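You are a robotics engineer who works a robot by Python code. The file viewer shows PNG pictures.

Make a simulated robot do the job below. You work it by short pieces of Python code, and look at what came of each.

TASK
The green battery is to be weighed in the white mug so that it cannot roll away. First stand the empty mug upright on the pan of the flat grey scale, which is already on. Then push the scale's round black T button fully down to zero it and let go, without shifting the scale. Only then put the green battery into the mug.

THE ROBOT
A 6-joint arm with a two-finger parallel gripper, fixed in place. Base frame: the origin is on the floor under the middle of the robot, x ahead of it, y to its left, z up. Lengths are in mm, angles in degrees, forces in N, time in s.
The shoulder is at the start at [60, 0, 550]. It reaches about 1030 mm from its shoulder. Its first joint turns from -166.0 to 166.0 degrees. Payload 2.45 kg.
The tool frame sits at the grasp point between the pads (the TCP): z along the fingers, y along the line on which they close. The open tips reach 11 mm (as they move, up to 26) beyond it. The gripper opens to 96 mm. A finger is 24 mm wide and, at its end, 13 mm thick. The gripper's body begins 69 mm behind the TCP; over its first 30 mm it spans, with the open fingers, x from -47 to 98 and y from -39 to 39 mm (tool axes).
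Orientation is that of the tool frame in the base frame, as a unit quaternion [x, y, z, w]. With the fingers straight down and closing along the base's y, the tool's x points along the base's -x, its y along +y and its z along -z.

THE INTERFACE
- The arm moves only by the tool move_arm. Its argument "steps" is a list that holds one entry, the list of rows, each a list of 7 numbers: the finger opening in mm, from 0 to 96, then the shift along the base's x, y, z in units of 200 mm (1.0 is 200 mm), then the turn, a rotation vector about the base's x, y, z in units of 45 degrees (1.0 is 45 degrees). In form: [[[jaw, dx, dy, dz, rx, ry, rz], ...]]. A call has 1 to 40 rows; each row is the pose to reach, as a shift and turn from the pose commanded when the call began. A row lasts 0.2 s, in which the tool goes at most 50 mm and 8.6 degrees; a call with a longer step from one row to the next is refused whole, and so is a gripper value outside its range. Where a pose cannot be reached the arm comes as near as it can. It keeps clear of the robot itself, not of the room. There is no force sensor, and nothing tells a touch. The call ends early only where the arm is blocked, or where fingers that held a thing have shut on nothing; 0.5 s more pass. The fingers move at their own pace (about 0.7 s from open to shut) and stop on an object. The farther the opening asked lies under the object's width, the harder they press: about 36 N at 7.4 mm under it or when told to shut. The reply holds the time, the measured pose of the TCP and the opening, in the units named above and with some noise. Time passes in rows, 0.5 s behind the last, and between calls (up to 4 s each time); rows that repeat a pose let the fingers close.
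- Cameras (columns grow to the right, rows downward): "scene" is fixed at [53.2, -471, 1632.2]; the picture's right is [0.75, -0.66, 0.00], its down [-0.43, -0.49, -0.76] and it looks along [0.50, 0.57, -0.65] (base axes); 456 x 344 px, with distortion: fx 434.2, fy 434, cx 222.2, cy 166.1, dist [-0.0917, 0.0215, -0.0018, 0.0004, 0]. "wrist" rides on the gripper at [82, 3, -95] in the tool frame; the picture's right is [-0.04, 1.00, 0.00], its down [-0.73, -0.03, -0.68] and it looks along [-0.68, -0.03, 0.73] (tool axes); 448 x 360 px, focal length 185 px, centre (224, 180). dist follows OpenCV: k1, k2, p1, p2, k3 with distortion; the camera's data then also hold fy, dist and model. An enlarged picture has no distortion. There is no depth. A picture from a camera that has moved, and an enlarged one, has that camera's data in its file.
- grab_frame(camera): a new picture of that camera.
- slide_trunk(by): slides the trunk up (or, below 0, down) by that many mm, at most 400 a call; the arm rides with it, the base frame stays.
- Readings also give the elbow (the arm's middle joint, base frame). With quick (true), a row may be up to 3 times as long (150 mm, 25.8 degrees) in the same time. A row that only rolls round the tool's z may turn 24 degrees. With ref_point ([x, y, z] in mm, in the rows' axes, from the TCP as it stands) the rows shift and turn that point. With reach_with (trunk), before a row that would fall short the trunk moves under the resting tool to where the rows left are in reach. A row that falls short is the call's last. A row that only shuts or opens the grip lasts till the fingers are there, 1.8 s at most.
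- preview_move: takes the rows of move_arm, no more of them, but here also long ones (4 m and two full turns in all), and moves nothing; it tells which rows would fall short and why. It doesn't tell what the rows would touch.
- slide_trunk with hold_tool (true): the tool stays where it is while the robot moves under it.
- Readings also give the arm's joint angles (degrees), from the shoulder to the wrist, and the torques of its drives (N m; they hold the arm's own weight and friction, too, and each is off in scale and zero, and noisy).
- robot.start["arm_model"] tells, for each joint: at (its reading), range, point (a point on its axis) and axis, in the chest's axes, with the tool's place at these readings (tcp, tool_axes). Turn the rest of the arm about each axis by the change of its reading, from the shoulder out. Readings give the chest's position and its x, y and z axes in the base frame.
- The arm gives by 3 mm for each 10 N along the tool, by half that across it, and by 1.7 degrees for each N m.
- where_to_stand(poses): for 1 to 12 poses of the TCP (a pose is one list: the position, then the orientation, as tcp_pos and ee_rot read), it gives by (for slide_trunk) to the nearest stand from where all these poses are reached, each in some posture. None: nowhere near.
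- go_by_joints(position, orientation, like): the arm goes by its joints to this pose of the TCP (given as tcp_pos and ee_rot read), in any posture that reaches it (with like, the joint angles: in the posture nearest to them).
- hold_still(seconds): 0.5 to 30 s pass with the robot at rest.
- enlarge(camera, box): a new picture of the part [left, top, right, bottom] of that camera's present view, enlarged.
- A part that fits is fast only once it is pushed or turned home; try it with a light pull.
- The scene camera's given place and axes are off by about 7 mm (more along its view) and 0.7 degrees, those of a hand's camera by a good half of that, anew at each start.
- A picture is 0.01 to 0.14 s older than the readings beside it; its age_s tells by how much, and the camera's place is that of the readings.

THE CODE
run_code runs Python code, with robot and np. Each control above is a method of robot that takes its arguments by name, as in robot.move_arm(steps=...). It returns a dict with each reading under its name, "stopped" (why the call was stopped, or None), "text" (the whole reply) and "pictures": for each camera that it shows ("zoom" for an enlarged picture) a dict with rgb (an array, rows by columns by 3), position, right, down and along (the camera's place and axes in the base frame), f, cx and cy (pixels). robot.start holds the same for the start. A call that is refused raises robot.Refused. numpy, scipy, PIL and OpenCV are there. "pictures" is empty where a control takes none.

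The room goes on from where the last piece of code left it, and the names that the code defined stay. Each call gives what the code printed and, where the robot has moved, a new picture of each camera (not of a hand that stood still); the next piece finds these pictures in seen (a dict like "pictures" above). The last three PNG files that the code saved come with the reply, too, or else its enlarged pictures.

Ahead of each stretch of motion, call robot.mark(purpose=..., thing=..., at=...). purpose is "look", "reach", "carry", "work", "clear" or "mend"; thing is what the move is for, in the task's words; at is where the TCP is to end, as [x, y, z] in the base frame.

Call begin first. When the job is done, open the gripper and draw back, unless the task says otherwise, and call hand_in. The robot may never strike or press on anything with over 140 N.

Request:
begin()

```text
The code runs in /workdir/runs/start0.
t: 0.0
tcp_pos: [336.8, 134.1, 846.3]
ee_rot: [0.0, 1.0, 0.0, 0.0]
grip_width: 95.7
joint angles: [-26.0, -14.3, 0.0, 94.3, 0.0, 100.0, 26.0]
joint torques: [-0.65, -5.5, 2.41, -9.65, -0.02, 0.16, -0.27]
elbow: [2.3, -27.8, 962.0]
trunk travel left (down, up): [-85.0, 65.0]
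chest position: [0.1, 1.1, 550.7]
chest axes: [[1.0, 0.0, 0.0], [0.0, 1.0, -0.0001], [0.0, 0.0001, 1.0]]
at 0 s; pictures: scene, wrist
```

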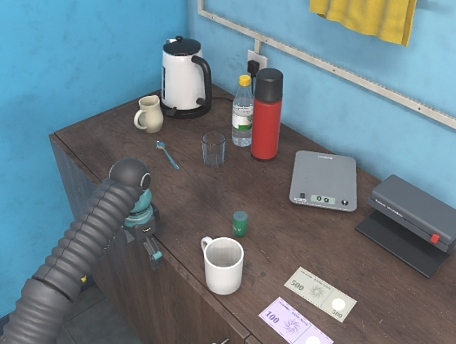

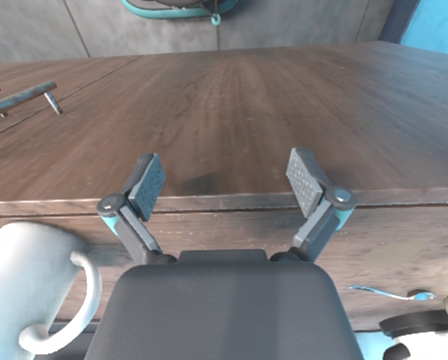

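```python
import json, cv2
from PIL import Image
s=robot.start
print({k:v for k,v in s.items() if k not in('pictures','text')})
for c,p in s['pictures'].items():
    print(c,{k:v for k,v in p.items() if k!='rgb'})
z1=robot.enlarge(camera='scene',box=[180,195,290,305])
z2=robot.enlarge(camera='scene',box=[280,135,370,225])
for n,z in (('z1',z1),('z2',z2)):
    p=z['pictures']['zoom'];print(p['rgb'].shape,{k:v for k,v in p.items() if k!='rgb'})
```

```text
{'stopped': None, 't': 0.0, 'tcp_pos': [336.8, 134.1, 846.3], 'ee_rot': [0.0, 1.0, 0.0, 0.0], 'grip_width': 95.7, 'joint angles': [-26.0, -14.3, 0.0, 94.3, 0.0, 100.0, 26.0], 'joint torques': [-0.65, -5.5, 2.41, -9.65, -0.02, 0.16, -0.27], 'elbow': [2.3, -27.8, 962.0], 'trunk travel left (down, up)': [-85.0, 65.0], 'chest position': [0.1, 1.1, 550.7], 'chest axes': [[1.0, 0.0, 0.0], [0.0, 1.0, -0.0001], [0.0, 0.0001, 1.0]], 'arm_model': {'at': [-25.97, -14.34, 0.0, 94.34, 0.02, 100.01, 25.98], 'range': [[-164.0, 164.0], [-84.0, 118.0], [0.0, 0.0], [2.0, 147.0], [-164.0, 164.0], [-115.0, 115.0], [-172.0, 172.0]], 'point': [[60.0, 0.0, -174.9], [60.0, -0.1, 0.1], [32.2, -13.6, 121.0], [2.2, -28.2, 413.0], [104.8, 21.7, 473.8], [336.0, 134.3, 519.2], [335.9, 134.3, 449.2]], 'axis': [[0.0, 0.0001, -1.0], [-0.4379, 0.899, 0.0001], [0.0, 0.0, 0.0], [-0.4379, 0.899, 0.0001], [0.8854, 0.4312, 0.1738], [-0.438, 0.899, 0.0005], [-0.0003, 0.0004, -1.0]], 'slides': [False, False, False, False, False, False, False], 'tcp': [335.9, 134.4, 297.6], 'tool_axes': [[-1.0, 0.0001, 0.0003], [0.0001, 1.0, 0.0004], [-0.0003, 0.0004, -1.0]]}}
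scene {'position': array([  53.2, -471. , 1632.2]), 'right': array([ 0.7522, -0.659 ,  0.    ]), 'down': array([-0.4263, -0.4866, -0.7626]), 'along': array([ 0.5025,  0.5736, -0.6469]), 'f': 434.2, 'cx': 222.2, 'cy': 166.1, 'fy': 434.0, 'dist': array([-0.0917,  0.0215, -0.0018,  0.0004,  0.    ]), 'model': 'radial', 'age_s': 0.08}
wrist {'position': array([251.9, 137.4, 942.2]), 'right': array([3.960e-02, 9.992e-01, 5.000e-04]), 'down': array([ 0.7333, -0.0294,  0.6792]), 'along': array([ 0.6787, -0.0266, -0.7339]), 'f': 185.2, 'cx': 224.0, 'cy': 180.0, 'age_s': 0.052}
(347, 456, 3) {'position': array([  53.2, -471. , 1632.2]), 'right': array([ 0.7522, -0.659 ,  0.    ]), 'down': array([-0.4263, -0.4866, -0.7626]), 'along': array([ 0.5025,  0.5736, -0.6469]), 'f': 1345.0, 'cx': 187.8, 'cy': -89.6, 'age_s': 0.08}
(347, 456, 3) {'position': array([  53.2, -471. , 1632.2]), 'right': array([ 0.7522, -0.659 ,  0.    ]), 'down': array([-0.4263, -0.4866, -0.7626]), 'along': array([ 0.5025,  0.5736, -0.6469]), 'f': 1652.0, 'cx': -166.9, 'cy': 119.1, 'age_s': 0.08}
at 0 s; pictures: 002_zoom.png, 003_zoom.png
```

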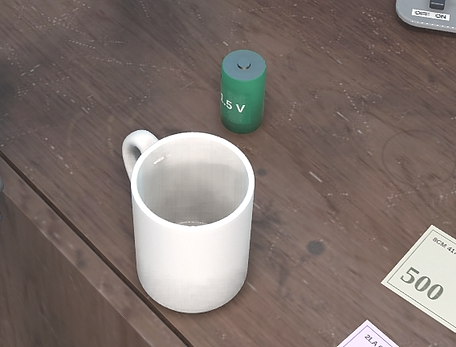

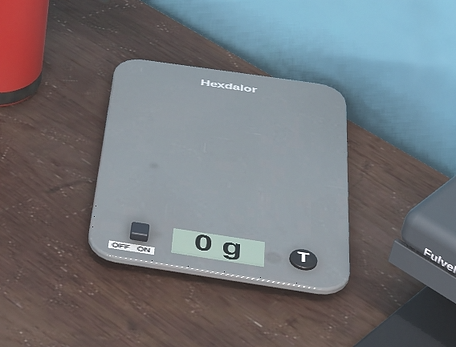

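```python
def ray(p,u,v):
    if 'dist' in p:
        K=np.array([[p['f'],0,p['cx']],[0,p.get('fy',p['f']),p['cy']],[0,0,1]])
        x,y=cv2.undistortPoints(np.array([[[u,v]]],float),K,np.array(p['dist']))[0,0]
    else:
        x=(u-p['cx'])/p['f'];y=(v-p['cy'])/p['f']
    d=np.array(p['along'])+x*np.array(p['right'])+y*np.array(p['down'])
    return np.array(p['position'],float),d/np.linalg.norm(d)
def onz(p,u,v,z):
    o,d=ray(p,u,v);return o+d*(z-o[2])/d[2]
def proj(p,P):
    P=np.atleast_2d(np.array(P,float))-np.array(p['position'])
    c=np.stack([P@p['right'],P@p['down'],P@p['along']],1)
    if 'dist' in p:
        K=np.array([[p['f'],0,p['cx']],[0,p.get('fy',p['f']),p['cy']],[0,0,1]])
        return cv2.projectPoints(c,np.zeros(3),np.zeros(3),K,np.array(p['dist']))[0][:,0]
    return np.stack([p['cx']+p['f']*c[:,0]/c[:,2],p['cy']+p['f']*c[:,1]/c[:,2]],1)
def tri(*rs):
    A=np.zeros((3,3));b=np.zeros(3)
    for o,d in rs:
        M=np.eye(3)-np.outer(d,d);A+=M;b+=M@o
    P=np.linalg.solve(A,b)
    return P,[np.linalg.norm(np.cross(P-o,d)) for o,d in rs]
def zoom(cam,box):
    return robot.enlarge(camera=cam,box=box)['pictures']['zoom']
def save(p,name,s=2):
    im=p['rgb'] if isinstance(p,dict) else p
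    Image.fromarray(cv2.resize(np.array(im,np.uint8),None,fx=s,fy=s,interpolation=cv2.INTER_CUBIC)).save(name)
np.set_printoptions(precision=1,suppress=True)
S0=s['pictures']['scene'];W0=s['pictures']['wrist']
Z1=z1['pictures']['zoom'];Z2=z2['pictures']['zoom']
wa=zoom('wrist',[0,200,180,360]);wb=zoom('wrist',[328,260,448,360]);sa=zoom('scene',[120,120,220,195])
save(wa,'a.png');save(wb,'b.png');save(sa,'c.png')
```

```text
at 0 s; pictures: a.png, b.png, c.png
```

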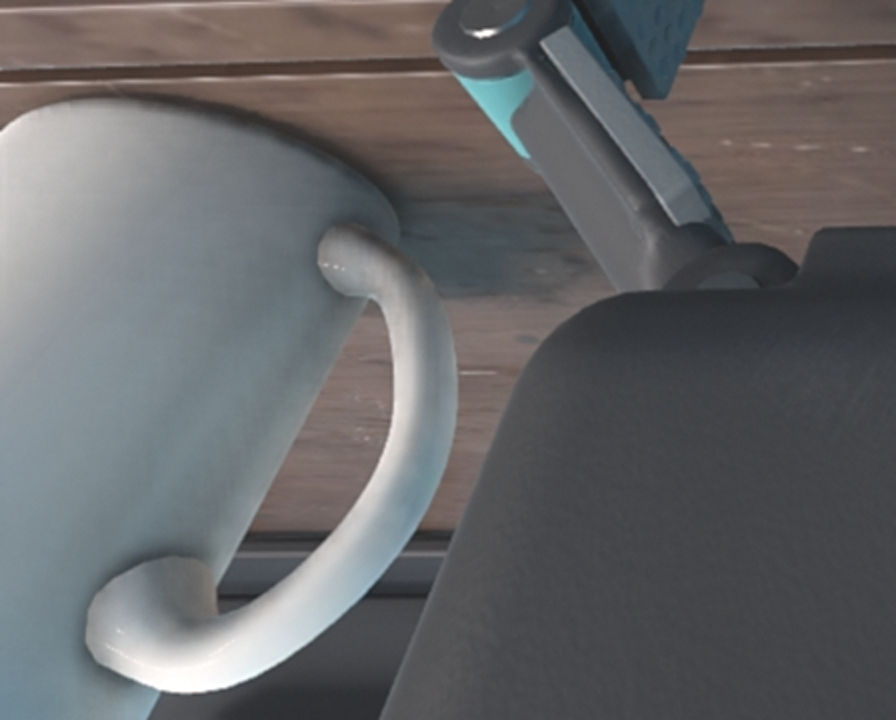

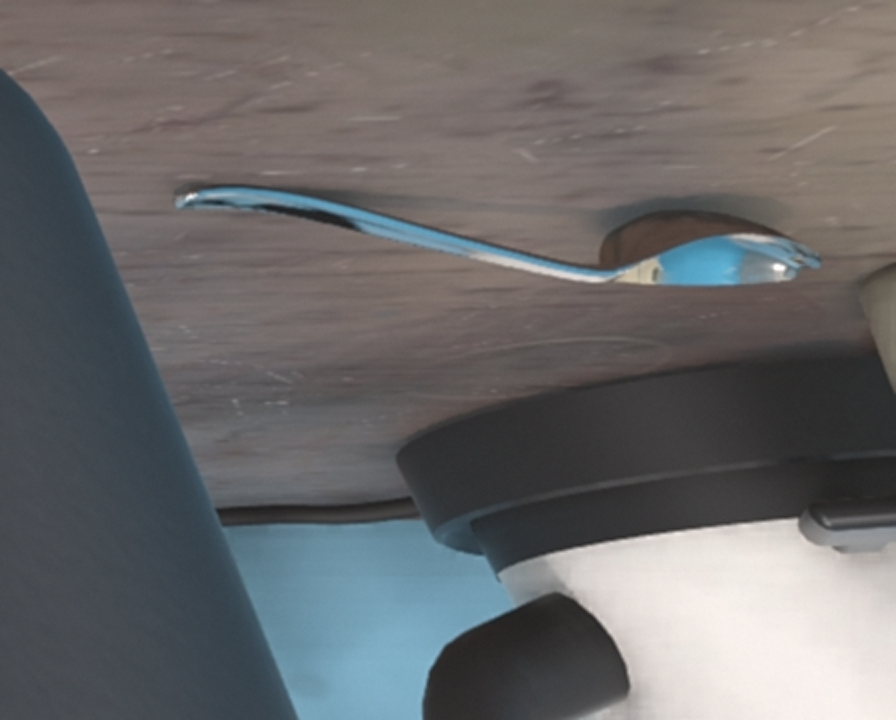

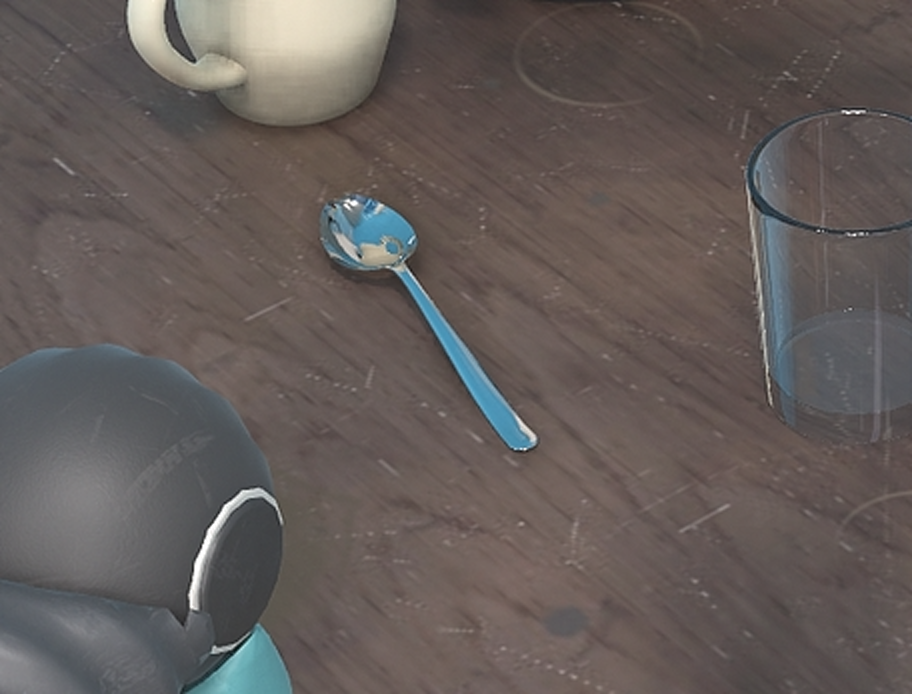

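```python
print(tri(ray(wb,178/2,200/2),ray(sa,526/2,448/2)))
print(tri(ray(wb,820/2,260/2),ray(sa,337/2,198/2)))
print(tri(ray(wb,802/2,143/2),ray(sa,268/2,309/2)))
print(tri(ray(wb,555/2,358/2),ray(sa,608/2,54/2)))
for z in (820,830,840,850):
    print(z,'edge wrist',onz(W0,230,195,z),onz(W0,20,201,z),onz(W0,430,189,z),'groove',onz(W0,230,209,z),'scene edge',onz(S0,50,134,z),onz(Z1,0,153,z),onz(Z1,190,344,z))
```

```text
(array([563.1, 305.4, 846.7]), [np.float64(4.789337377097459), np.float64(4.789337377097292)])
(array([585.4, 441.7, 853.8]), [np.float64(6.079685892329518), np.float64(6.079685892329766)])
(array([540.4, 414.2, 846.3]), [np.float64(4.589469661902999), np.float64(4.58946966190296)])
(array([713.9, 467.5, 841.6]), [np.float64(9.425524388035777), np.float64(9.425524388035754)])
820 edge wrist [385. 138. 820.] [385.4 -72.7 820. ] [384.2 326.4 820. ] groove [406.7 137.6 820. ] scene edge [372.  734.2 820. ] [385.1 127.3 820. ] [386.5 -92.8 820. ]
830 edge wrist [374.1 138.  830. ] [374.5 -55.5 830. ] [373.4 311.  830. ] groove [394.  137.6 830. ] scene edge [368.  719.4 830. ] [381.  119.9 830. ] [382.3 -97.5 830. ]
840 edge wrist [363.2 137.9 840. ] [363.6 -38.3 840. ] [362.6 295.5 840. ] groove [381.3 137.6 840. ] scene edge [364.1 704.5 840. ] [376.9 112.6 840. ] [ 378.2 -102.2  840. ]
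850 edge wrist [352.3 137.9 850. ] [352.6 -21.2 850. ] [351.7 280.  850. ] groove [368.7 137.6 850. ] scene edge [360.2 689.7 850. ] [372.9 105.2 850. ] [ 374.1 -106.8  850. ]
at 0 s; pictures: none, as the robot has not moved
```

```python
zm=zoom('scene',[180,230,270,298]);zb=zoom('scene',[202,196,278,253]);zg=zoom('scene',[100,200,190,270])
save(zm,'a.png');save(zb,'b.png');save(zg,'c.png')
for P in ([336.8,134.1-48,846.3-11],[336.8,134.1+48,846.3-11]): print(proj(zg,P)*2)
```

```text
[[550.3 599.3]]
[[327.8 359.4]]
at 0 s; pictures: a.png, b.png, c.png
```

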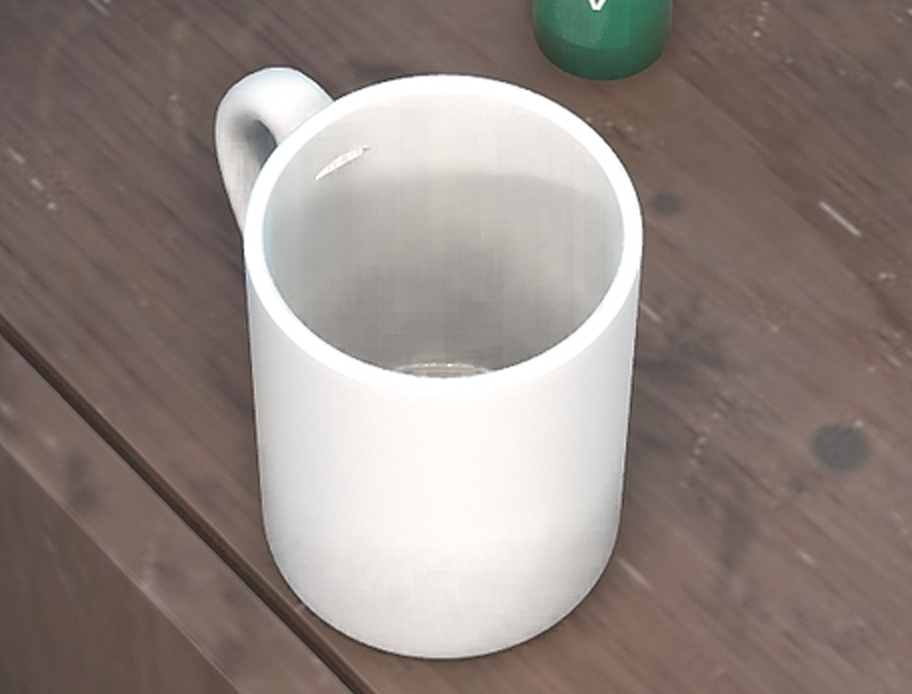

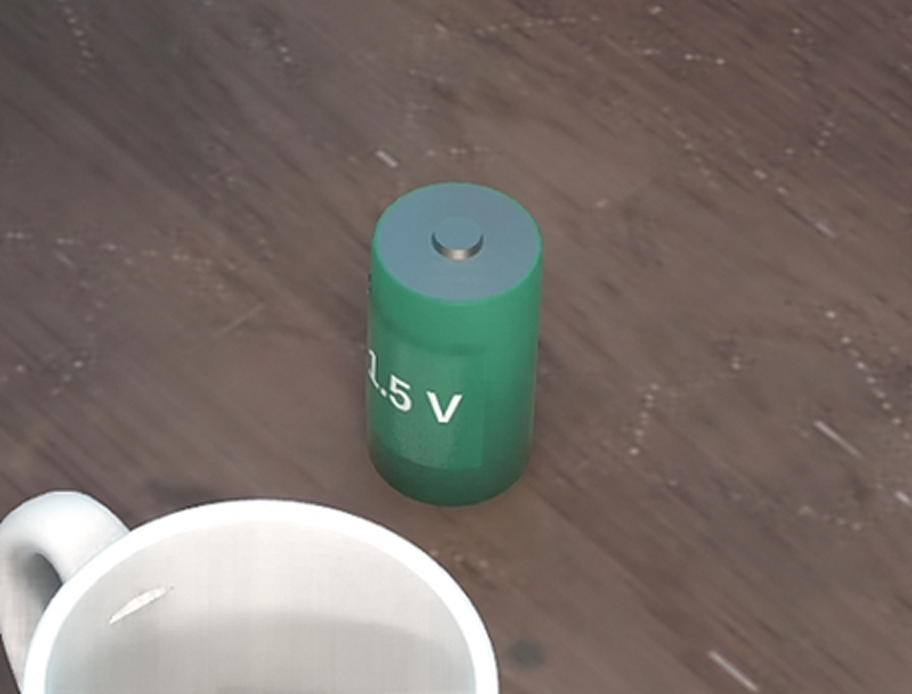

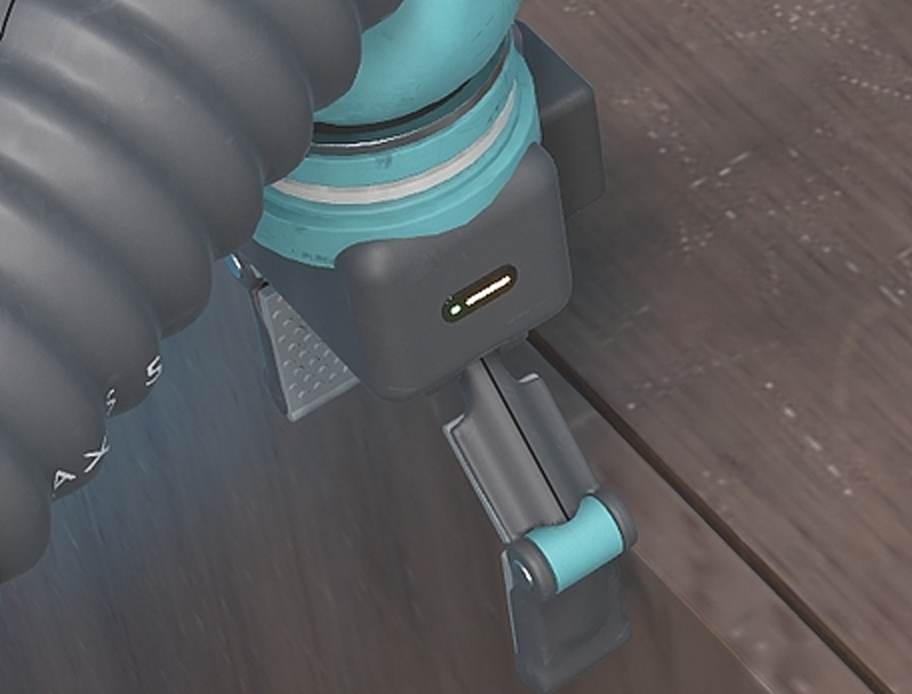

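```python
wl=zoom('wrist',[70,140,220,270]);wr=zoom('wrist',[240,140,390,270]);zg2=zoom('scene',[112,218,188,275])
save(wl,'a.png');save(wr,'b.png');save(zg2,'c.png')
```

```text
at 0 s; pictures: a.png, b.png, c.png
```

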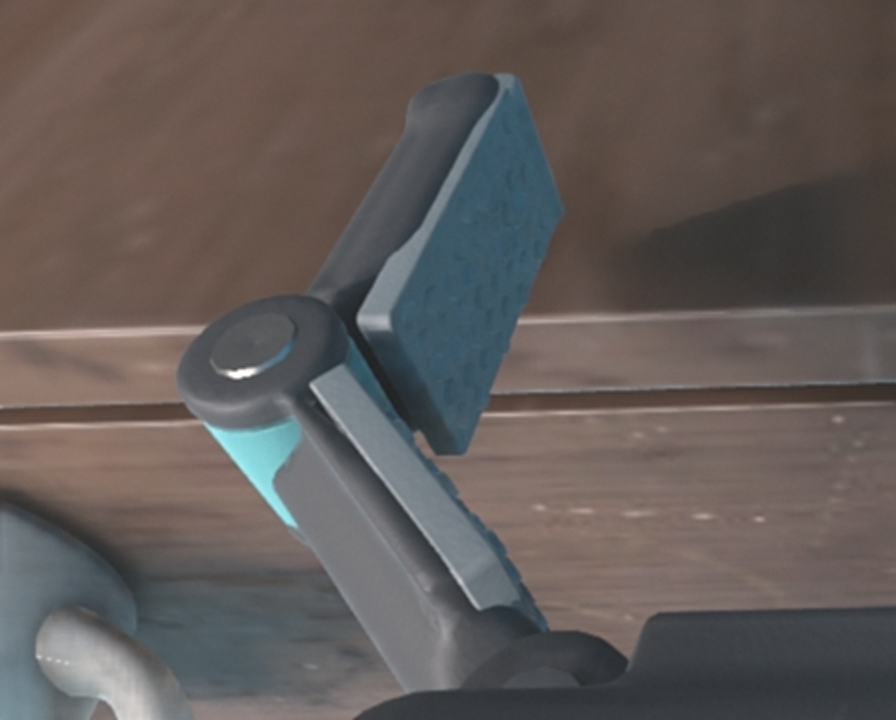

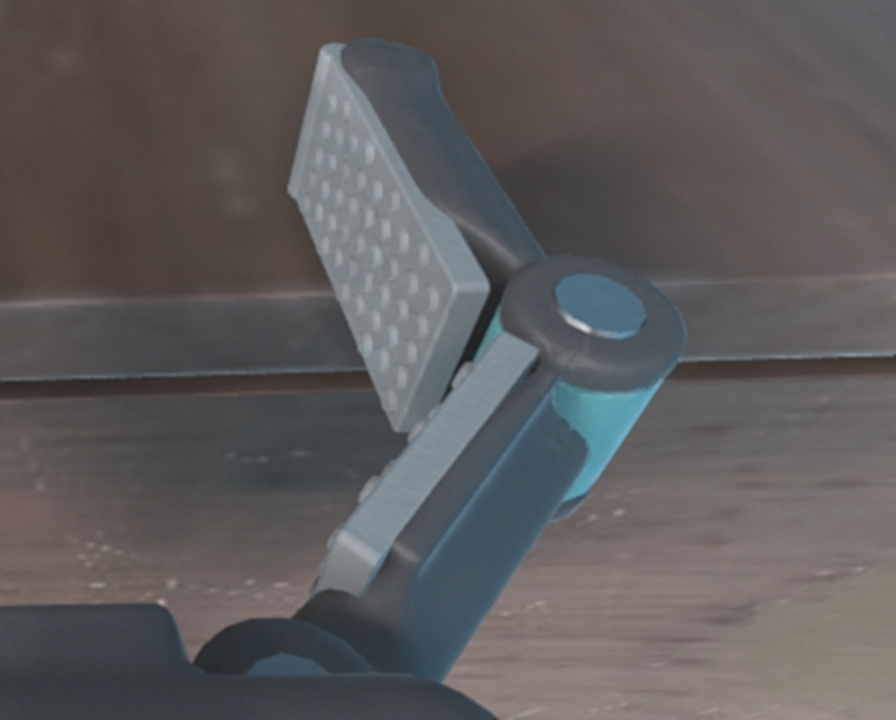

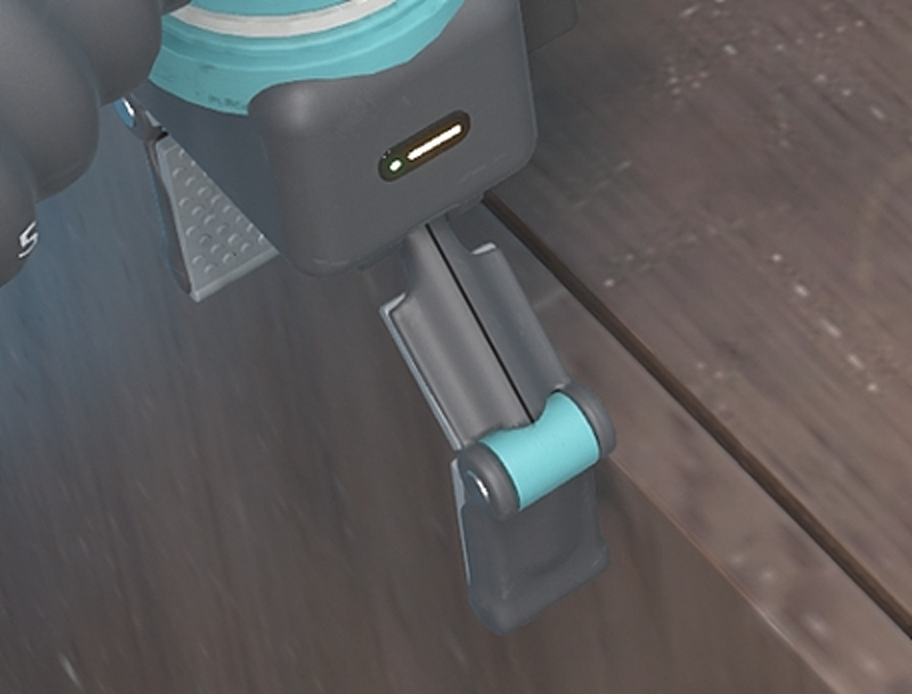

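```python
from scipy.spatial.transform import Rotation as Ro
from scipy.optimize import least_squares
T0=np.array(s['tcp_pos']);R0=Ro.from_quat(s['ee_rot'])
def toolray(p,u,v,T=T0,R=R0):
    o,d=ray(p,u/2,v/2);return R.inv().apply(o-T),R.inv().apply(d)
def onax(r,ax,val):
    o,d=r;return o+d*(val-o[ax])/d[ax]
for nm,p,uv,y in [('L tip near',wl,(516,76),-48),('L tip far',wl,(564,210),-48),('L top near',wl,(390,325),-48),('L top far',wl,(465,454),-48),
   ('R tip near',wr,(322,46),48),('R tip far',wr,(288,190),48),('R top near',wr,(455,287),48),('R top far',wr,(395,431),48)]:
    print(nm,onax(toolray(p,*uv),1,y))
for nm,p,uv in [('L pin',wl,(253,343)),('L kn out',wl,(178,372)),('L tip out',wl,(410,105)),('R pin',wr,(600,304)),('R kn out',wr,(686,335)),('R tip out',wr,(436,66)),('L base',wl,(545,700)),('R base',wr,(285,680))]:
    print(nm,onax(toolray(p,*uv),0,12),onax(toolray(p,*uv),0,14))
```

```text
L tip near [  9.8 -48.   15.5]
L tip far [-14.5 -48.   16.2]
L top near [ 11.5 -48.  -29.3]
L top far [-11.  -48.  -28.7]
R tip near [11.7 48.  13.7]
R tip far [-11.8  48.   13.1]
R top near [ 13.9  48.  -30.2]
R top far [ -8.   48.  -30.5]
L pin [ 12.  -60.3 -31.6] [ 14.  -58.5 -33.3]
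L kn out [ 12.  -65.9 -34.9] [ 14.  -64.  -36.6]
L tip out [ 12.  -58.2   6.6] [ 14.  -56.5   3.8]
R pin [ 12.   61.6 -31. ] [ 14.   60.  -32.8]
R kn out [ 12.   67.4 -35. ] [ 14.   65.6 -36.7]
R tip out [12.  60.1  8.1] [14.  58.6  5.3]
L base [ 12.  -23.6 -65.7] [ 14.  -22.9 -66.5]
R base [ 12.   24.2 -65.1] [ 14.   23.6 -66. ]
at 0 s; pictures: none, as the robot has not moved
```

```python
def camR(p):
    M=np.stack([p['right'],p['down'],p['along']],1);U,_,V=np.linalg.svd(M);return U@V
def isscene(p): return p['position'][2]>1600 and p['position'][1]<-460
CAL={'s':np.zeros(6),'w':np.zeros(6)}
def cor(p,cal=None):
    cal=cal or CAL
    d=cal['s'] if isscene(p) else cal['w']
    M=camR(p);q=dict(p);q['position']=np.array(p['position'])+M@d[:3]
    M2=M@Ro.from_rotvec(np.radians(d[3:])).as_matrix()
    q['right'],q['down'],q['along']=M2.T;return q
# free points: name->(on counter?, [(pic,u,v)]) in 2x pixels
FREE={'sp1':(False,[(wb,178,200),(sa,526,448)]),'sp2':(False,[(wb,820,260),(sa,337,198)]),
 'scr':(True,[(wb,802,143),(sa,268,309)]),'ring':(True,[(wb,555,358),(sa,608,54)])}
# finger points: (pic,u,v,T,R,sx,y,level)
FING=[(wl,516,76,T0,R0,1,-47.9,0),(wl,564,210,T0,R0,-1,-47.9,0),(wl,390,325,T0,R0,1,-47.9,1),(wl,465,454,T0,R0,-1,-47.9,1),
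(wr,322,46,T0,R0,1,47.9,0),(wr,288,190,T0,R0,-1,47.9,0),(wr,455,287,T0,R0,1,47.9,1),(wr,395,431,T0,R0,-1,47.9,1),
(zg2,197,301,T0,R0,1,47.9,0),(zg2,455,463,T0,R0,1,-47.9,1)]
def BA(verbose=True):
    names=list(FREE)
    P0=[tri(*[ray(cor(p),u/2,v/2) for p,u,v in FREE[n][1]])[0] for n in names]
    x0=np.r_[CAL['s'],CAL['w'],845,11.5,11,-31,np.ravel(P0)]
    def f(x):
        cal={'s':x[:6],'w':x[6:12]};zc,hx,zt,zp=x[12:16];r=[]
        r+=list(x[:6]/[5,5,8,.5,.5,.5])+list(x[6:12]/[3,3,4,.3,.3,.3])+[(hx-11.5)/.5,(zt-11)/.7]
        def res(p,u,v,P,sg):
            o,d=ray(cor(p,cal),u/2,v/2);e=P-o;L=e@d;e=e-L*d
            return list(e/np.hypot(sg,1.5*L/p['f']))
        for i,n in enumerate(names):
            P=x[16+3*i:19+3*i]
            if FREE[n][0]: r.append((P[2]-zc)/.2)
            for p,u,v in FREE[n][1]: r+=res(p,u,v,P,.7)
        for p,u,v,T,R,sx,y,l in FING:
            r+=res(p,u,v,T+R.apply([sx*hx,y,zp if l else zt]),.5)
        return np.array(r)
    o=least_squares(f,x0);x=o.x;CAL['s']=x[:6];CAL['w']=x[6:12]
    sd=np.sqrt(np.diag(np.linalg.inv(o.jac.T@o.jac)))
    PT={n:x[16+3*i:19+3*i] for i,n in enumerate(names)}
    if verbose:
        print('cost',o.cost,len(o.fun),'scene',np.round(x[:6],2).tolist(),'wrist',np.round(x[6:12],2).tolist(),'zc..',x[12:16],sd[12])
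        for i,n in enumerate(names): print(n,PT[n],sd[16+3*i:19+3*i],np.round(tri(*[ray(cor(p),u/2,v/2) for p,u,v in FREE[n][1]])[1],1))
    return x[12],PT
ZC,PT=BA()
def cyl_fit(obs,x0,zc):
    # obs: (pic,u,v,kind) kind: 'top' rim circle, 'bot' bottom circle, 'side' silhouette
    def f(x):
        r=[]
        for p,u,v,k in obs:
            o,d=ray(cor(p),u/2,v/2)
            if k=='side':
                n=np.array([-d[1],d[0]]);n/=np.linalg.norm(n);r.append(abs((x[:2]-o[:2])@n)-x[2])
            else:
                z=x[3] if k=='top' else zc
                P=o+d*(z-o[2])/d[2];r.append((np.linalg.norm(P[:2]-x[:2])-x[2])*(1 if k=='top' else .5))
        return r
    o=least_squares(f,x0);return o.x,np.round(o.fun,1)
MUG=[(zm,244,235,'top'),(zm,643,235,'top'),(zm,443,74,'top'),(zm,443,394,'top'),(zm,580,115,'top'),(zm,256,430,'side'),(zm,629,430,'side'),(zm,443,659,'bot'),(wa,250,520,'side'),(wa,340,350,'side')]
print(cyl_fit(MUG,[420,-50,41,945],ZC+3))
BAT=[(zb,372,243,'top'),(zb,544,243,'top'),(zb,458,182,'top'),(zb,458,305,'top'),(zb,368,430,'side'),(zb,534,430,'side'),(zb,450,506,'bot')]
print(cyl_fit(BAT,[520,20,16,905],ZC+.5))
for nm,uv in [('T',(303,259)),('sw',(140,231)),('FL',(86,255)),('FR',(350,292)),('BR',(346,82)),('BL',(114,57))]:
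    print(nm,onz(cor(Z2),*uv,ZC+18))
```

```text
cost 14.791314973727223 70 scene [-2.61, -0.88, 6.95, 0.48, -0.16, -0.41] wrist [-0.0, 1.75, -0.96, 0.09, -0.24, 0.24] zc.. [846.8  11.5  11.1 -30.7] 2.8346053271791676
sp1 [564.9 309.  851.1] [3.5 2.7 2.3] [1.1 1.1]
sp2 [590.2 449.1 856.2] [4.5 4.7 2.9] [0.2 0.2]
scr [546.8 423.6 846.9] [4.1 4.4 2.8] [0.9 0.9]
ring [716.1 471.4 846.8] [5.6 4.8 2.8] [2.2 2.2]
(array([420.3, -51.3,  39.3, 943.9]), array([ 0.5,  0.1,  0.3,  1. ,  0.7, -0.5, -0.6, -1.5, -0. , -0.6]))
(array([517. ,   5. ,  15.6, 938.1]), array([ 0.2,  0. , -0.2, -0.2, -0. ,  0.2,  0. ]))
T [796.4 -83.  864.8]
sw [735.4   4.3 864.8]
FL [691.   12.3 864.8]
FR [ 794.7 -121.2  864.8]
BR [973.5  10.6 864.8]
BL [865.3 143.2 864.8]
at 0 s; pictures: none, as the robot has not moved
```

```python
print(cyl_fit(BAT,[545,35,16,905],ZC+.5))
zs=zoom('scene',[284,165,360,222]);zs2=zoom('scene',[284,140,360,197]);zo=zoom('scene',[190,50,456,260])
save(zs,'a.png');save(zs2,'b.png');save(zo,'c.png')
```

```text
(array([539.4,  27.8,  16.4, 904.6]), array([ 0.2,  0. , -0.2, -0.2, -0.1,  0.2, -0. ]))
at 0 s; pictures: a.png, b.png, c.png
```

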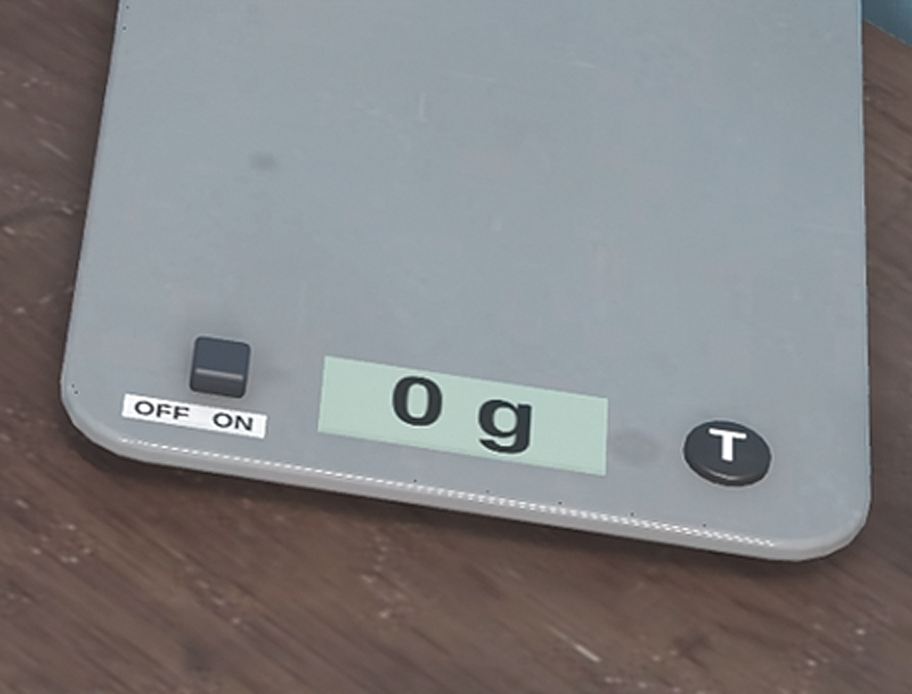

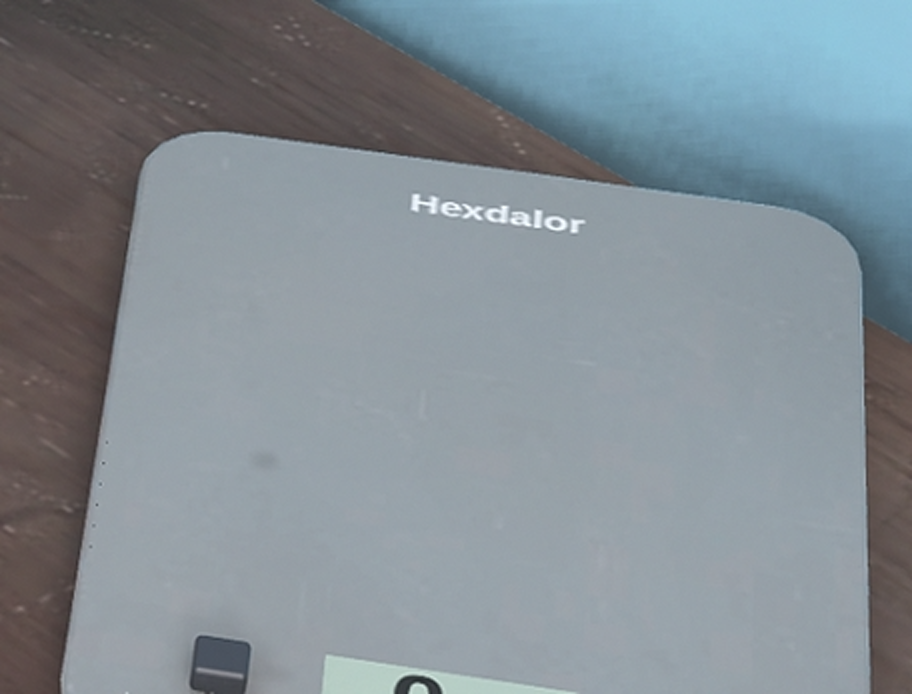

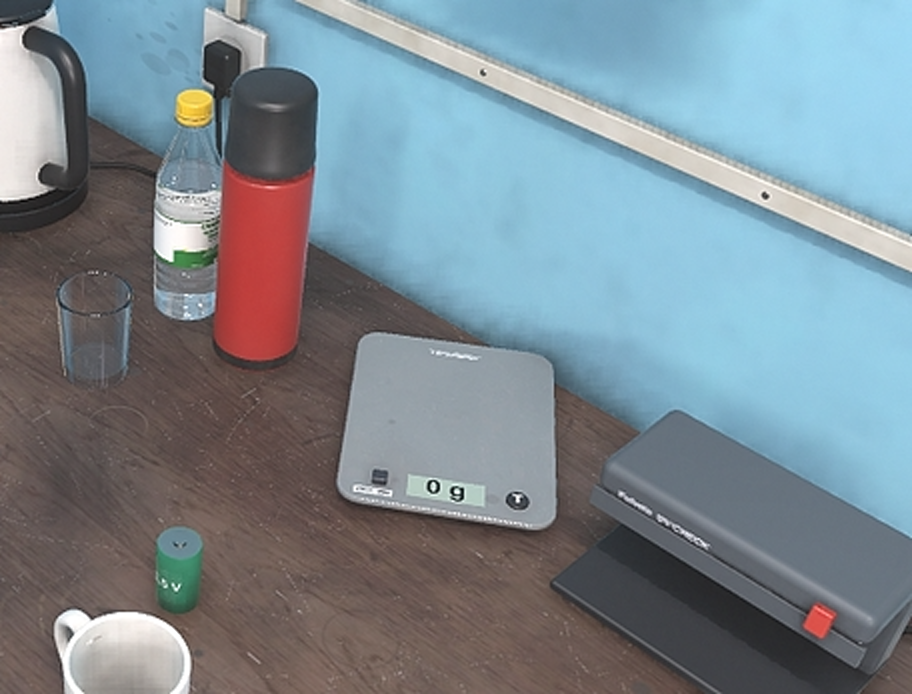

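```python
mc=np.array([420.3,-51.3])
def hitcyl(r,c,R):
    o,d=r;a=d[:2]@d[:2];b=(o[:2]-c)@d[:2];cc=(o[:2]-c)@(o[:2]-c)-R*R
    t=(-b-np.sqrt(b*b-a*cc))/a;return o+t*d
for uv in((350,260),(155,612)):
    P=hitcyl(ray(cor(wa),uv[0]/2,uv[1]/2),mc,40);print(P,np.degrees(np.arctan2(*(P[:2]-mc)[::-1])))
P=onz(cor(zm),250/2,85/2,925);print(P,np.linalg.norm(P[:2]-mc),np.degrees(np.arctan2(*(P[:2]-mc)[::-1])))
for p,uv in((wl,(345,367)),(wl,(500,560)),(wr,(503,333)),(wr,(342,530)),(wl,(655,613)),(wl,(253,343)),(wr,(600,304)),(wl,(178,372)),(wr,(686,335)),(wl,(545,700)),(wr,(285,680))):
    print(uv,onax(toolray(cor(p),*uv),0,12))
print('thermos',cyl_fit([(zo,213,340,'side'),(zo,298,340,'side'),(zo,255,369,'bot'),(zo,275,68,'top'),(zo,316,170,'side')],[800,200,40,1100],ZC))
for nm,uv,z in(('uv base',(551,584),850),('uv top FL',(604,462),950),('uv top BL',(675,410),950),('uv top FL',(604,462),930),('uv top BL',(675,410),930),('wall',(310,243),847),('wall',(630,425),847),('glass',(97,365),847)):
    print(nm,onz(cor(zo),uv[0]/2,uv[1]/2,z))
def ori(th,ps,roll=0):
    return Ro.from_euler('z',ps,degrees=True)*Ro.from_euler('y',-th,degrees=True)*Ro.from_quat([0,1,0,0])*Ro.from_euler('z',roll,degrees=True)
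print(ori(48,40).as_matrix().round(2).tolist())
def pose(P,R): return list(map(float,P))+list(map(float,R.as_quat()))
for P,th,ps in(([420,-51,920],48,40),([805,29,960],48,2),([783,-82,892],30,-6),([783,-82,892],25,-6),([790,29,962],36,2),([790,29,962],40,2),([790,29,1040],50,2),([790,29,1040],55,2)):
    print(P,th,robot.where_to_stand(poses=[pose(P,ori(th,ps))])['text'])
```

```text
[421.9 -11.3 863.7] 87.64242881442759
[424.5 -11.5 921.5] 83.98067980832342
[424.1  15.2 925. ] 66.6503973021889 86.75988719308145
(345, 367) [ 12.  -50.3 -36.8]
(500, 560) [ 12.  -30.1 -56.8]
(503, 333) [ 12.   50.4 -36.7]
(342, 530) [ 12.   30.6 -55.9]
(655, 613) [ 12.  -17.2 -61.5]
(253, 343) [ 12.  -60.6 -33.5]
(600, 304) [ 12.   60.4 -33.6]
(178, 372) [ 12.  -66.2 -36.8]
(686, 335) [ 12.   66.1 -37.5]
(545, 700) [ 12.  -23.9 -67.7]
(285, 680) [ 12.   23.6 -67.2]
thermos (array([ 799.3,  206.3,   38.2, 1100.9]), array([ 0. ,  0.1, -0. ,  0. , -0.1]))
uv base [ 757.3 -146.6  850. ]
uv top FL [ 792.6 -142.4  950. ]
uv top BL [ 881.4 -143.9  950. ]
uv top FL [ 814.3 -132.9  930. ]
uv top BL [ 905.8 -134.4  930. ]
wall [954.9 284.3 847. ]
wall [960.6 -81.1 847. ]
glass [669.  274.8 847. ]
[[-0.51, -0.64, 0.57], [-0.43, 0.77, 0.48], [-0.74, 0.0, -0.67]]
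[420, -51, 920] 48 by: 0.0
[805, 29, 960] 48 by: None
[783, -82, 892] 30 by: None
[783, -82, 892] 25 by: None
[790, 29, 962] 36 by: None
[790, 29, 962] 40 by: None
[790, 29, 1040] 50 by: None
[790, 29, 1040] 55 by: None
at 0 s; pictures: scene, wrist
```

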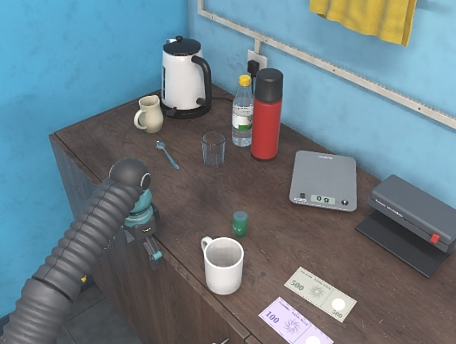

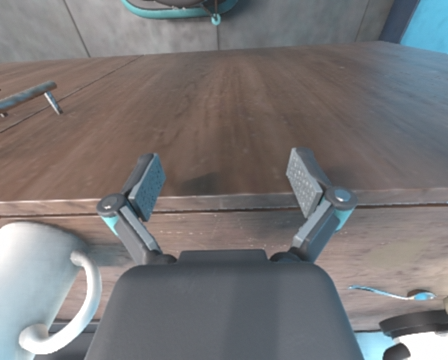

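```python
def row(j,P,R,Pc,Rc):
    return [float(j)]+list((np.array(P,float)-Pc)/200)+list(np.degrees((R*Rc.inv()).as_rotvec())/45)
for P,th,ps in(([805,29,960],48,2),([805,29,960],55,2),([805,29,960],65,2),([783,-82,892],30,-6),([783,-82,892],40,-6),([790,29,962],40,2)):
    r=robot.preview_move(steps=[[row(96,[500,0,950],ori(40,0),T0,R0),row(96,np.array(P)-[0,0,65],ori(th,ps),T0,R0)]])
    print(P,th,r['text'],'|',robot.where_to_stand(poses=[pose(P,ori(th,ps))])['text'])
```

```text
[805, 29, 960] 48 every row is in reach | by: None
[805, 29, 960] 55 every row is in reach | by: None
[805, 29, 960] 65 every row is in reach | by: 0.0
[783, -82, 892] 30 every row is in reach | by: None
[783, -82, 892] 40 every row is in reach | by: None
[790, 29, 962] 40 every row is in reach | by: None
at 0 s; pictures: scene, wrist
```

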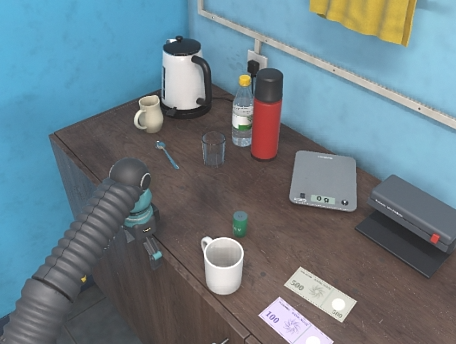

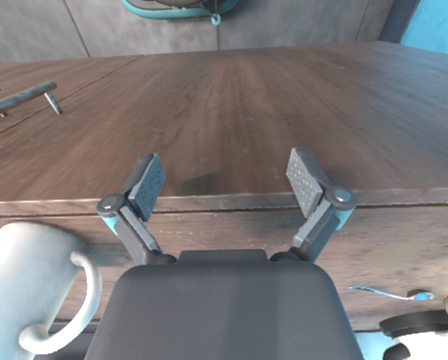

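```python
def wd(P,R,zs=615.7):
    return np.linalg.norm(np.array(P)-R.apply([0,0,221.6])-[60,1,zs])
for P,ths,ps in(([790,29,962],(38,36,34,32,30),2),([783,-82,892],(26,24,22),-6)):
  for th in ths:
    r=robot.preview_move(steps=[[row(96,[500,0,950],ori(40,0),T0,R0),row(96,np.array(P)-[0,0,65],ori(th,ps),T0,R0)]])
    print(P,th,round(wd(P,ori(th,ps))),r['text'])
```

```text
[790, 29, 962] 38 790 every row is in reach
[790, 29, 962] 36 798 every row is in reach
[790, 29, 962] 34 806 every row is in reach
[790, 29, 962] 32 813 would fall short: row 2 (row 2: the arm is stretched; short by 13.0 mm and 0.0 degrees; the last pose is in reach with the trunk moved by 50.0 mm; with reach_with the robot looks for a place from which the rows are in reach)
[790, 29, 962] 30 821 would fall short: row 2 (row 2: the arm is stretched; short by 23.0 mm and 1.0 degrees; the last pose is in reach with the trunk moved by 50.0 mm; with reach_with the robot looks for a place from which the rows are in reach)
[783, -82, 892] 26 790 every row is in reach
[783, -82, 892] 24 797 every row is in reach
[783, -82, 892] 22 805 every row is in reach
at 0 s; pictures: scene, wrist
```

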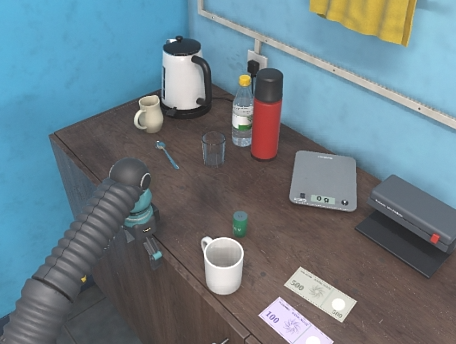

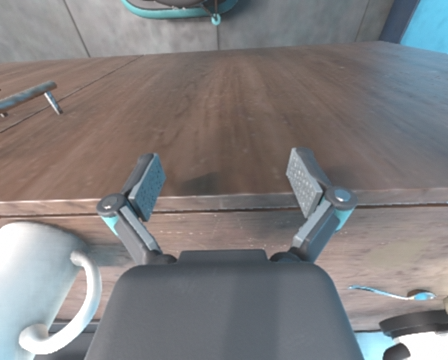

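```python
from scipy.interpolate import PchipInterpolator, BSpline
def tipz(w):
    y=w/2+12.5;return -67.5+np.sqrt(50**2-(y-23.8)**2)+44.3
def box(x,y,z,st=3):
    g=[np.linspace(a,b,max(2,int(abs(b-a)/st)+1)) for a,b in(x,y,z)]
    return np.stack(np.meshgrid(*g),-1).reshape(-1,3)
def cloud(w):
    t=tipz(w);c=[box((-47,98),(-39,39),(-69,-115),6),box((-47,47),(-45,45),(-115,-260),10),box((-14,14),(-24,24),(-61,-69))]
    for sg in(1,-1):
        c.append(box((-12,12),(sg*w/2,sg*(w/2+13)),(t-42,t)))
        pin=np.array([0,sg*(w/2+12.5),t-44.3]);b=np.array([0,sg*23.8,-67.5])
        ring=np.array([[x,6.5*np.cos(a),6.5*np.sin(a)] for x in np.linspace(-12,12,5) for a in np.arange(0,6.28,.5)])
        for k in np.linspace(0,1,10): c.append(ring+pin*k+b*(1-k))
    return np.vstack(c)
def dcyl(P,c,r,z1,ri=None):
    d=np.linalg.norm(P[:,:2]-c,axis=1);dr=d-r if ri is None else np.maximum(d-r,ri-d);dz=P[:,2]-z1
    return np.where((dr<0)&(dz<0),np.maximum(dr,dz),np.hypot(np.maximum(dr,0),np.maximum(dz,0))).min()
def dbox(P,lo,hi):
    q=np.maximum(np.array(lo)-P,P-np.array(hi));return (np.linalg.norm(np.maximum(q,0),axis=1)+np.minimum(q.max(1),0)).min()
OBS={'mug':lambda P:dcyl(P,mc,40.5,MZ,36),'handle':lambda P:min(dcyl(P,mc+k*np.array([np.cos(np.radians(HA)),np.sin(np.radians(HA))]),7,MZ-8) for k in(45,52,59,66)),
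 'bat':lambda P:dcyl(P,bc,17,907),'counter':lambda P:dbox(P,[355,-900,0],[960,720,847]),'thermos':lambda P:dcyl(P,[799,206],40,1102),'uv':lambda P:dbox(P,[780,-420,0],[930,-130,955]),'wall':lambda P:945-P[:,0].max()}
MZ=944;HA=86;bc=np.array([539.4,27.8])
# state: x,y,z,pitch,yaw,jaw
def path(ctrl,v=36,w=6.5,nmin=3):
    C=np.array(ctrl,float);n=len(C);k=min(3,n-1)
    kn=np.r_[[0]*k,np.linspace(0,1,n-k+1),[1]*k];Q=BSpline(kn,C,k)(np.linspace(0,1,600))
    d=np.diff(Q,axis=0);L=np.r_[0,np.cumsum(np.maximum(np.linalg.norm(d[:,:3],axis=1)/v,np.linalg.norm(d[:,3:5],axis=1)/w)+1e-9)]
    N=max(nmin,int(np.ceil(L[-1]*1.5)));t=np.arange(1,N+1)/N;sx=(3*t**2-2*t**3)*L[-1]
    return np.stack([np.interp(sx,L,Q[:,i]) for i in range(6)],1)
def check(Q,extra=None,skip=()):
    m={}
    for i,q in enumerate(Q):
        c=cloud(q[5])
        if extra is not None:c=np.vstack([c,extra])
        P=ori(q[3],q[4]).apply(c)+q[:3]
        for n,f in OBS.items():
            if n in skip: continue
            d=round(float(f(P)),1)
            if n not in m or d<m[n][0]:m[n]=(d,i)
    print(len(Q),'rows',m,'reach',round(max(wd(q[:3],ori(q[3],q[4])) for q in Q)))
def rows(Q): return [[row(q[5],q[:3],ori(q[3],q[4]),CUR[:3],ori(CUR[3],CUR[4])) for q in Q]]
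def go(Q):
    global CUR,LAST
    LAST=robot.move_arm(steps=rows(Q));CUR=np.array(Q[-1],float)
    print(LAST['text']);print('cmd',CUR,'rot err',np.degrees((Ro.from_quat(LAST['ee_rot'])*ori(CUR[3],CUR[4]).inv()).as_rotvec()))
    return LAST
G=np.r_[mc,922];PRE=G-85*ori(50,40).apply([0,0,1]);print(PRE)
Q=path([[336.8,134.1,911,0,0,96],[332,115,985,10,8,96],[338,0,1010,32,25,96],[*PRE,50,40,96]]);check(Q)
check(path([[*PRE,50,40,96],[*G,50,40,96]],v=8))
```

```text
[370.4 -93.2 976.6]
15 rows {'mug': (31.4, 10), 'handle': (61.4, 6), 'bat': (169.0, 5), 'counter': (58.0, 0), 'thermos': (377.9, 0), 'uv': (358.9, 14), 'wall': (523.1, 14)} reach 617
16 rows {'mug': (7.5, 10), 'handle': (14.9, 15), 'bat': (114.4, 15), 'counter': (44.3, 15), 'thermos': (399.5, 15), 'uv': (311.1, 15), 'wall': (473.3, 15)} reach 572
at 0 s; pictures: none, as the robot has not moved
```

```python
robot.mark(purpose='reach',thing='white mug',at=G.tolist())
r=robot.slide_trunk(by=65);print(r['text'])
CUR=np.r_[r['tcp_pos'],0,0,96]
Q=path([CUR,[332,115,985,10,8,96],[338,0,1005,32,25,96],[*PRE,50,40,96]],v=42,w=7.5);check(Q)
pv=robot.preview_move(steps=rows(Q))['text'];print(pv)
if 'every row' in pv: go(Q)
```

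```text
t: 1.4
tcp_pos: [337.5, 135.1, 911.0]
ee_rot: [0.0, 1.0, 0.0, 0.0]
grip_width: 95.7
joint angles: [-26.0, -14.3, 0.0, 94.4, 0.0, 100.0, 26.0]
joint torques: [-1.0, -4.91, 2.1, -9.4, -0.05, 0.24, -0.33]
elbow: [2.7, -29.7, 1028.0]
trunk travel left (down, up): [-150.0, 0.0]
chest position: [-1.6, 0.5, 615.1]
chest axes: [[1.0, 0.0, 0.0], [0.0, 1.0, -0.0001], [0.0, 0.0001, 1.0]]
13 rows {'mug': (30.0, 8), 'handle': (60.0, 5), 'bat': (168.4, 4), 'counter': (59.4, 0), 'thermos': (377.7, 0), 'uv': (358.9, 12), 'wall': (523.1, 12)} reach 616
would fall short: row 9, 10, 11, 12, 13 (row 9: the arm would meet the robot's body; short by 8.0 mm and 2.0 degrees; another posture of the arm reaches the last pose; with reach_with the robot looks for a place from which the rows are in reach)
at 1 s; pictures: scene, wrist
```

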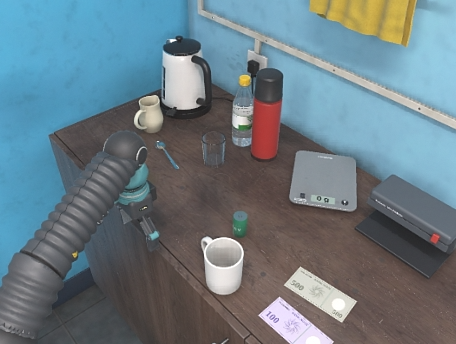

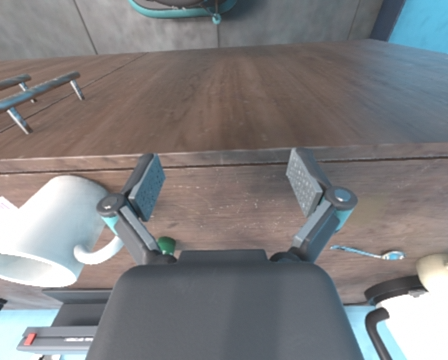

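```python
W1=seen['wrist'];S1=seen['scene'];T1=np.array(r['tcp_pos'])
AM=s['arm_model']
def fk(q,ch=(0,1,615)):
    M=np.eye(3);t=np.zeros(3);pts=[]
    for i in range(7):
        p=np.array(AM['point'][i]);pts.append(M@p+t+ch)
        if i==2: continue
        Ri=Ro.from_rotvec(np.array(AM['axis'][i])*np.radians(q[i]-AM['at'][i])).as_matrix()
        t=t+M@(p-Ri@p);M=M@Ri
    return M@AM['tcp']+t+ch,Ro.from_matrix(M@np.array(AM['tool_axes']).T),pts
def ik(P,R,q0,ch=(0,1,615)):
    def f(x):
        p,r_,_=fk(np.insert(x,2,0),ch);return np.r_[p-P,200*(r_*R.inv()).as_rotvec()]
    return np.insert(least_squares(f,np.delete(q0,2)).x,2,0)
def joints(Q,q,show=True):
    q=np.array(q,float)
    for i,a in enumerate(Q):
        q=ik(a[:3],ori(a[3],a[4]),q)
        if show: print(i+1,a[:5],q,'elbow',fk(q)[2][3])
    return q
q=joints(Q,r['joint angles']);joints([np.r_[G,50,40,96]],q)
def pv(Q): return robot.preview_move(steps=rows(np.array(Q,float)))['text']
for th,ps in((50,40),(45,40),(42,40),(45,35),(45,60),(45,90)):
    P=G-60*ori(th,ps).apply([0,0,1])
    print(th,ps,pv([[400,50,1000,20,20,96],[420,-51,990,th,ps,96],[*G,th,ps,96]]),'||',pv([[400,50,1000,20,20,96],[*P,th,ps,96],[*G,th,ps,96]]))
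```

```text
1 [337.1 133.3 916.8   0.8   0.7] [-25.8 -14.5   0.   93.9  -0.4  99.9  25.1] elbow [   0.8  -27.7 1027.8]
2 [336.3 126.9 930.7   3.2   2.5] [-25.4 -15.5   0.   92.6  -1.3 100.1  22.6] elbow [  -5.9  -30.3 1026.6]
3 [335.7 114.6 946.9   6.8   5.4] [-24.  -17.3   0.   91.5  -2.2  99.3  18.2] elbow [ -18.   -33.8 1024.2]
4 [336.   96.6 961.8  11.3   8.9] [-20.9 -19.7   0.   91.3  -2.4  97.3  11.4] elbow [ -35.8  -35.6 1020.2]
5 [337.3  73.7 973.9  16.6  13.1] [-15.2 -22.5   0.   92.1  -0.6  93.9   1.9] elbow [ -58.1  -31.  1014.7]
6 [339.9  47.3 982.5  22.2  17.5] [ -6.  -25.2   0.   93.5   4.3  89.9 -10.7] elbow [ -80.2  -13.9 1008.5]
7 [343.6  19.2 987.4  28.   22.1] [  6.4 -27.    0.   95.3  13.   86.8 -26.4] elbow [ -92.6   18.  1003.8]
8 [348.4  -8.9 989.   33.6  26.6] [ 19.9 -27.4   0.   97.1  23.8  86.1 -43.1] elbow [ -86.7   54.2 1002.7]
9 [354.  -35.4 987.8  38.8  30.8] [ 31.6 -26.3   0.   98.6  33.8  87.7 -57.7] elbow [ -66.5   78.8 1005.7]
10 [359.8 -58.6 984.8  43.3  34.5] [ 39.8 -24.2   0.   99.7  41.3  90.2 -68.7] elbow [ -43.1   87.  1010.8]
11 [365.1 -76.9 981.   46.9  37.4] [ 44.9 -22.    0.  100.3  46.4  92.4 -76.3] elbow [ -24.    84.7 1015.8]
12 [368.9 -88.9 977.9  49.2  39.3] [ 47.6 -20.2   0.  100.6  49.2  93.9 -80.7] elbow [ -11.7   79.4 1019.2]
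13 [370.4 -93.2 976.6  50.   40. ] [ 48.4 -19.5   0.  100.7  50.2  94.4 -82.2] elbow [  -7.4   76.9 1020.5]
1 [420.3 -51.3 922.   50.   40. ] [ 35.  -19.7   0.  109.1  48.9  79.  -79.8] elbow [ -23.8   59.7 1020.3]
50 40 every row is in reach || would fall short: row 2, 3 (row 2: the arm would meet the robot's body; short by 47.0 mm and 12.0 degrees; another posture of the arm reaches the last pose; with reach_with the robot looks for a place from which the rows are in reach)
45 40 every row is in reach || every row is in reach
42 40 every row is in reach || every row is in reach
45 35 every row is in reach || would fall short: row 2, 3 (row 2: the arm would meet the robot's body; short by 34.0 mm and 8.0 degrees; another posture of the arm reaches the last pose; with reach_with the robot looks for a place from which the rows are in reach)
45 60 every row is in reach || every row is in reach
45 90 would fall short: row 2 (row 2: joint 5 at its end (1 is at the shoulder); short by 11.0 mm and 7.0 degrees; another posture of the arm reaches the last pose; with reach_with the robot looks for a place from which the rows are in reach) || would fall short: row 2, 3 (row 2: joint 5 at its end (1 is at the shoulder); short by 17.0 mm and 8.0 degrees; another posture of the arm reaches the last pose; with reach_with the robot looks for a place from which the rows are in reach)
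at 1 s; pictures: scene, wrist
```

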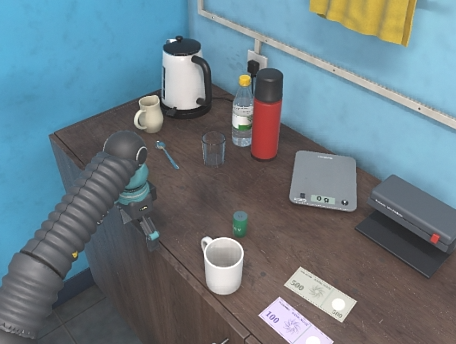

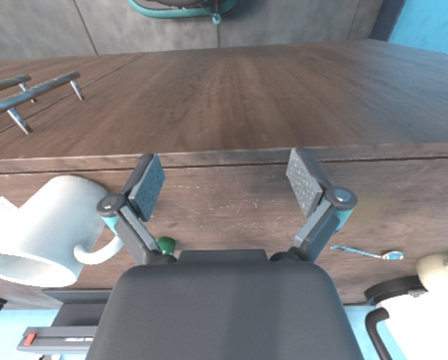

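```python
w1a=zoom('wrist',[0,165,190,315]);w1b=zoom('wrist',[320,205,448,308]);s1g=zoom('scene',[105,200,181,257])
save(w1a,'a.png');save(w1b,'b.png');save(s1g,'c.png')
```

```text
at 1 s; pictures: a.png, b.png, c.png
```

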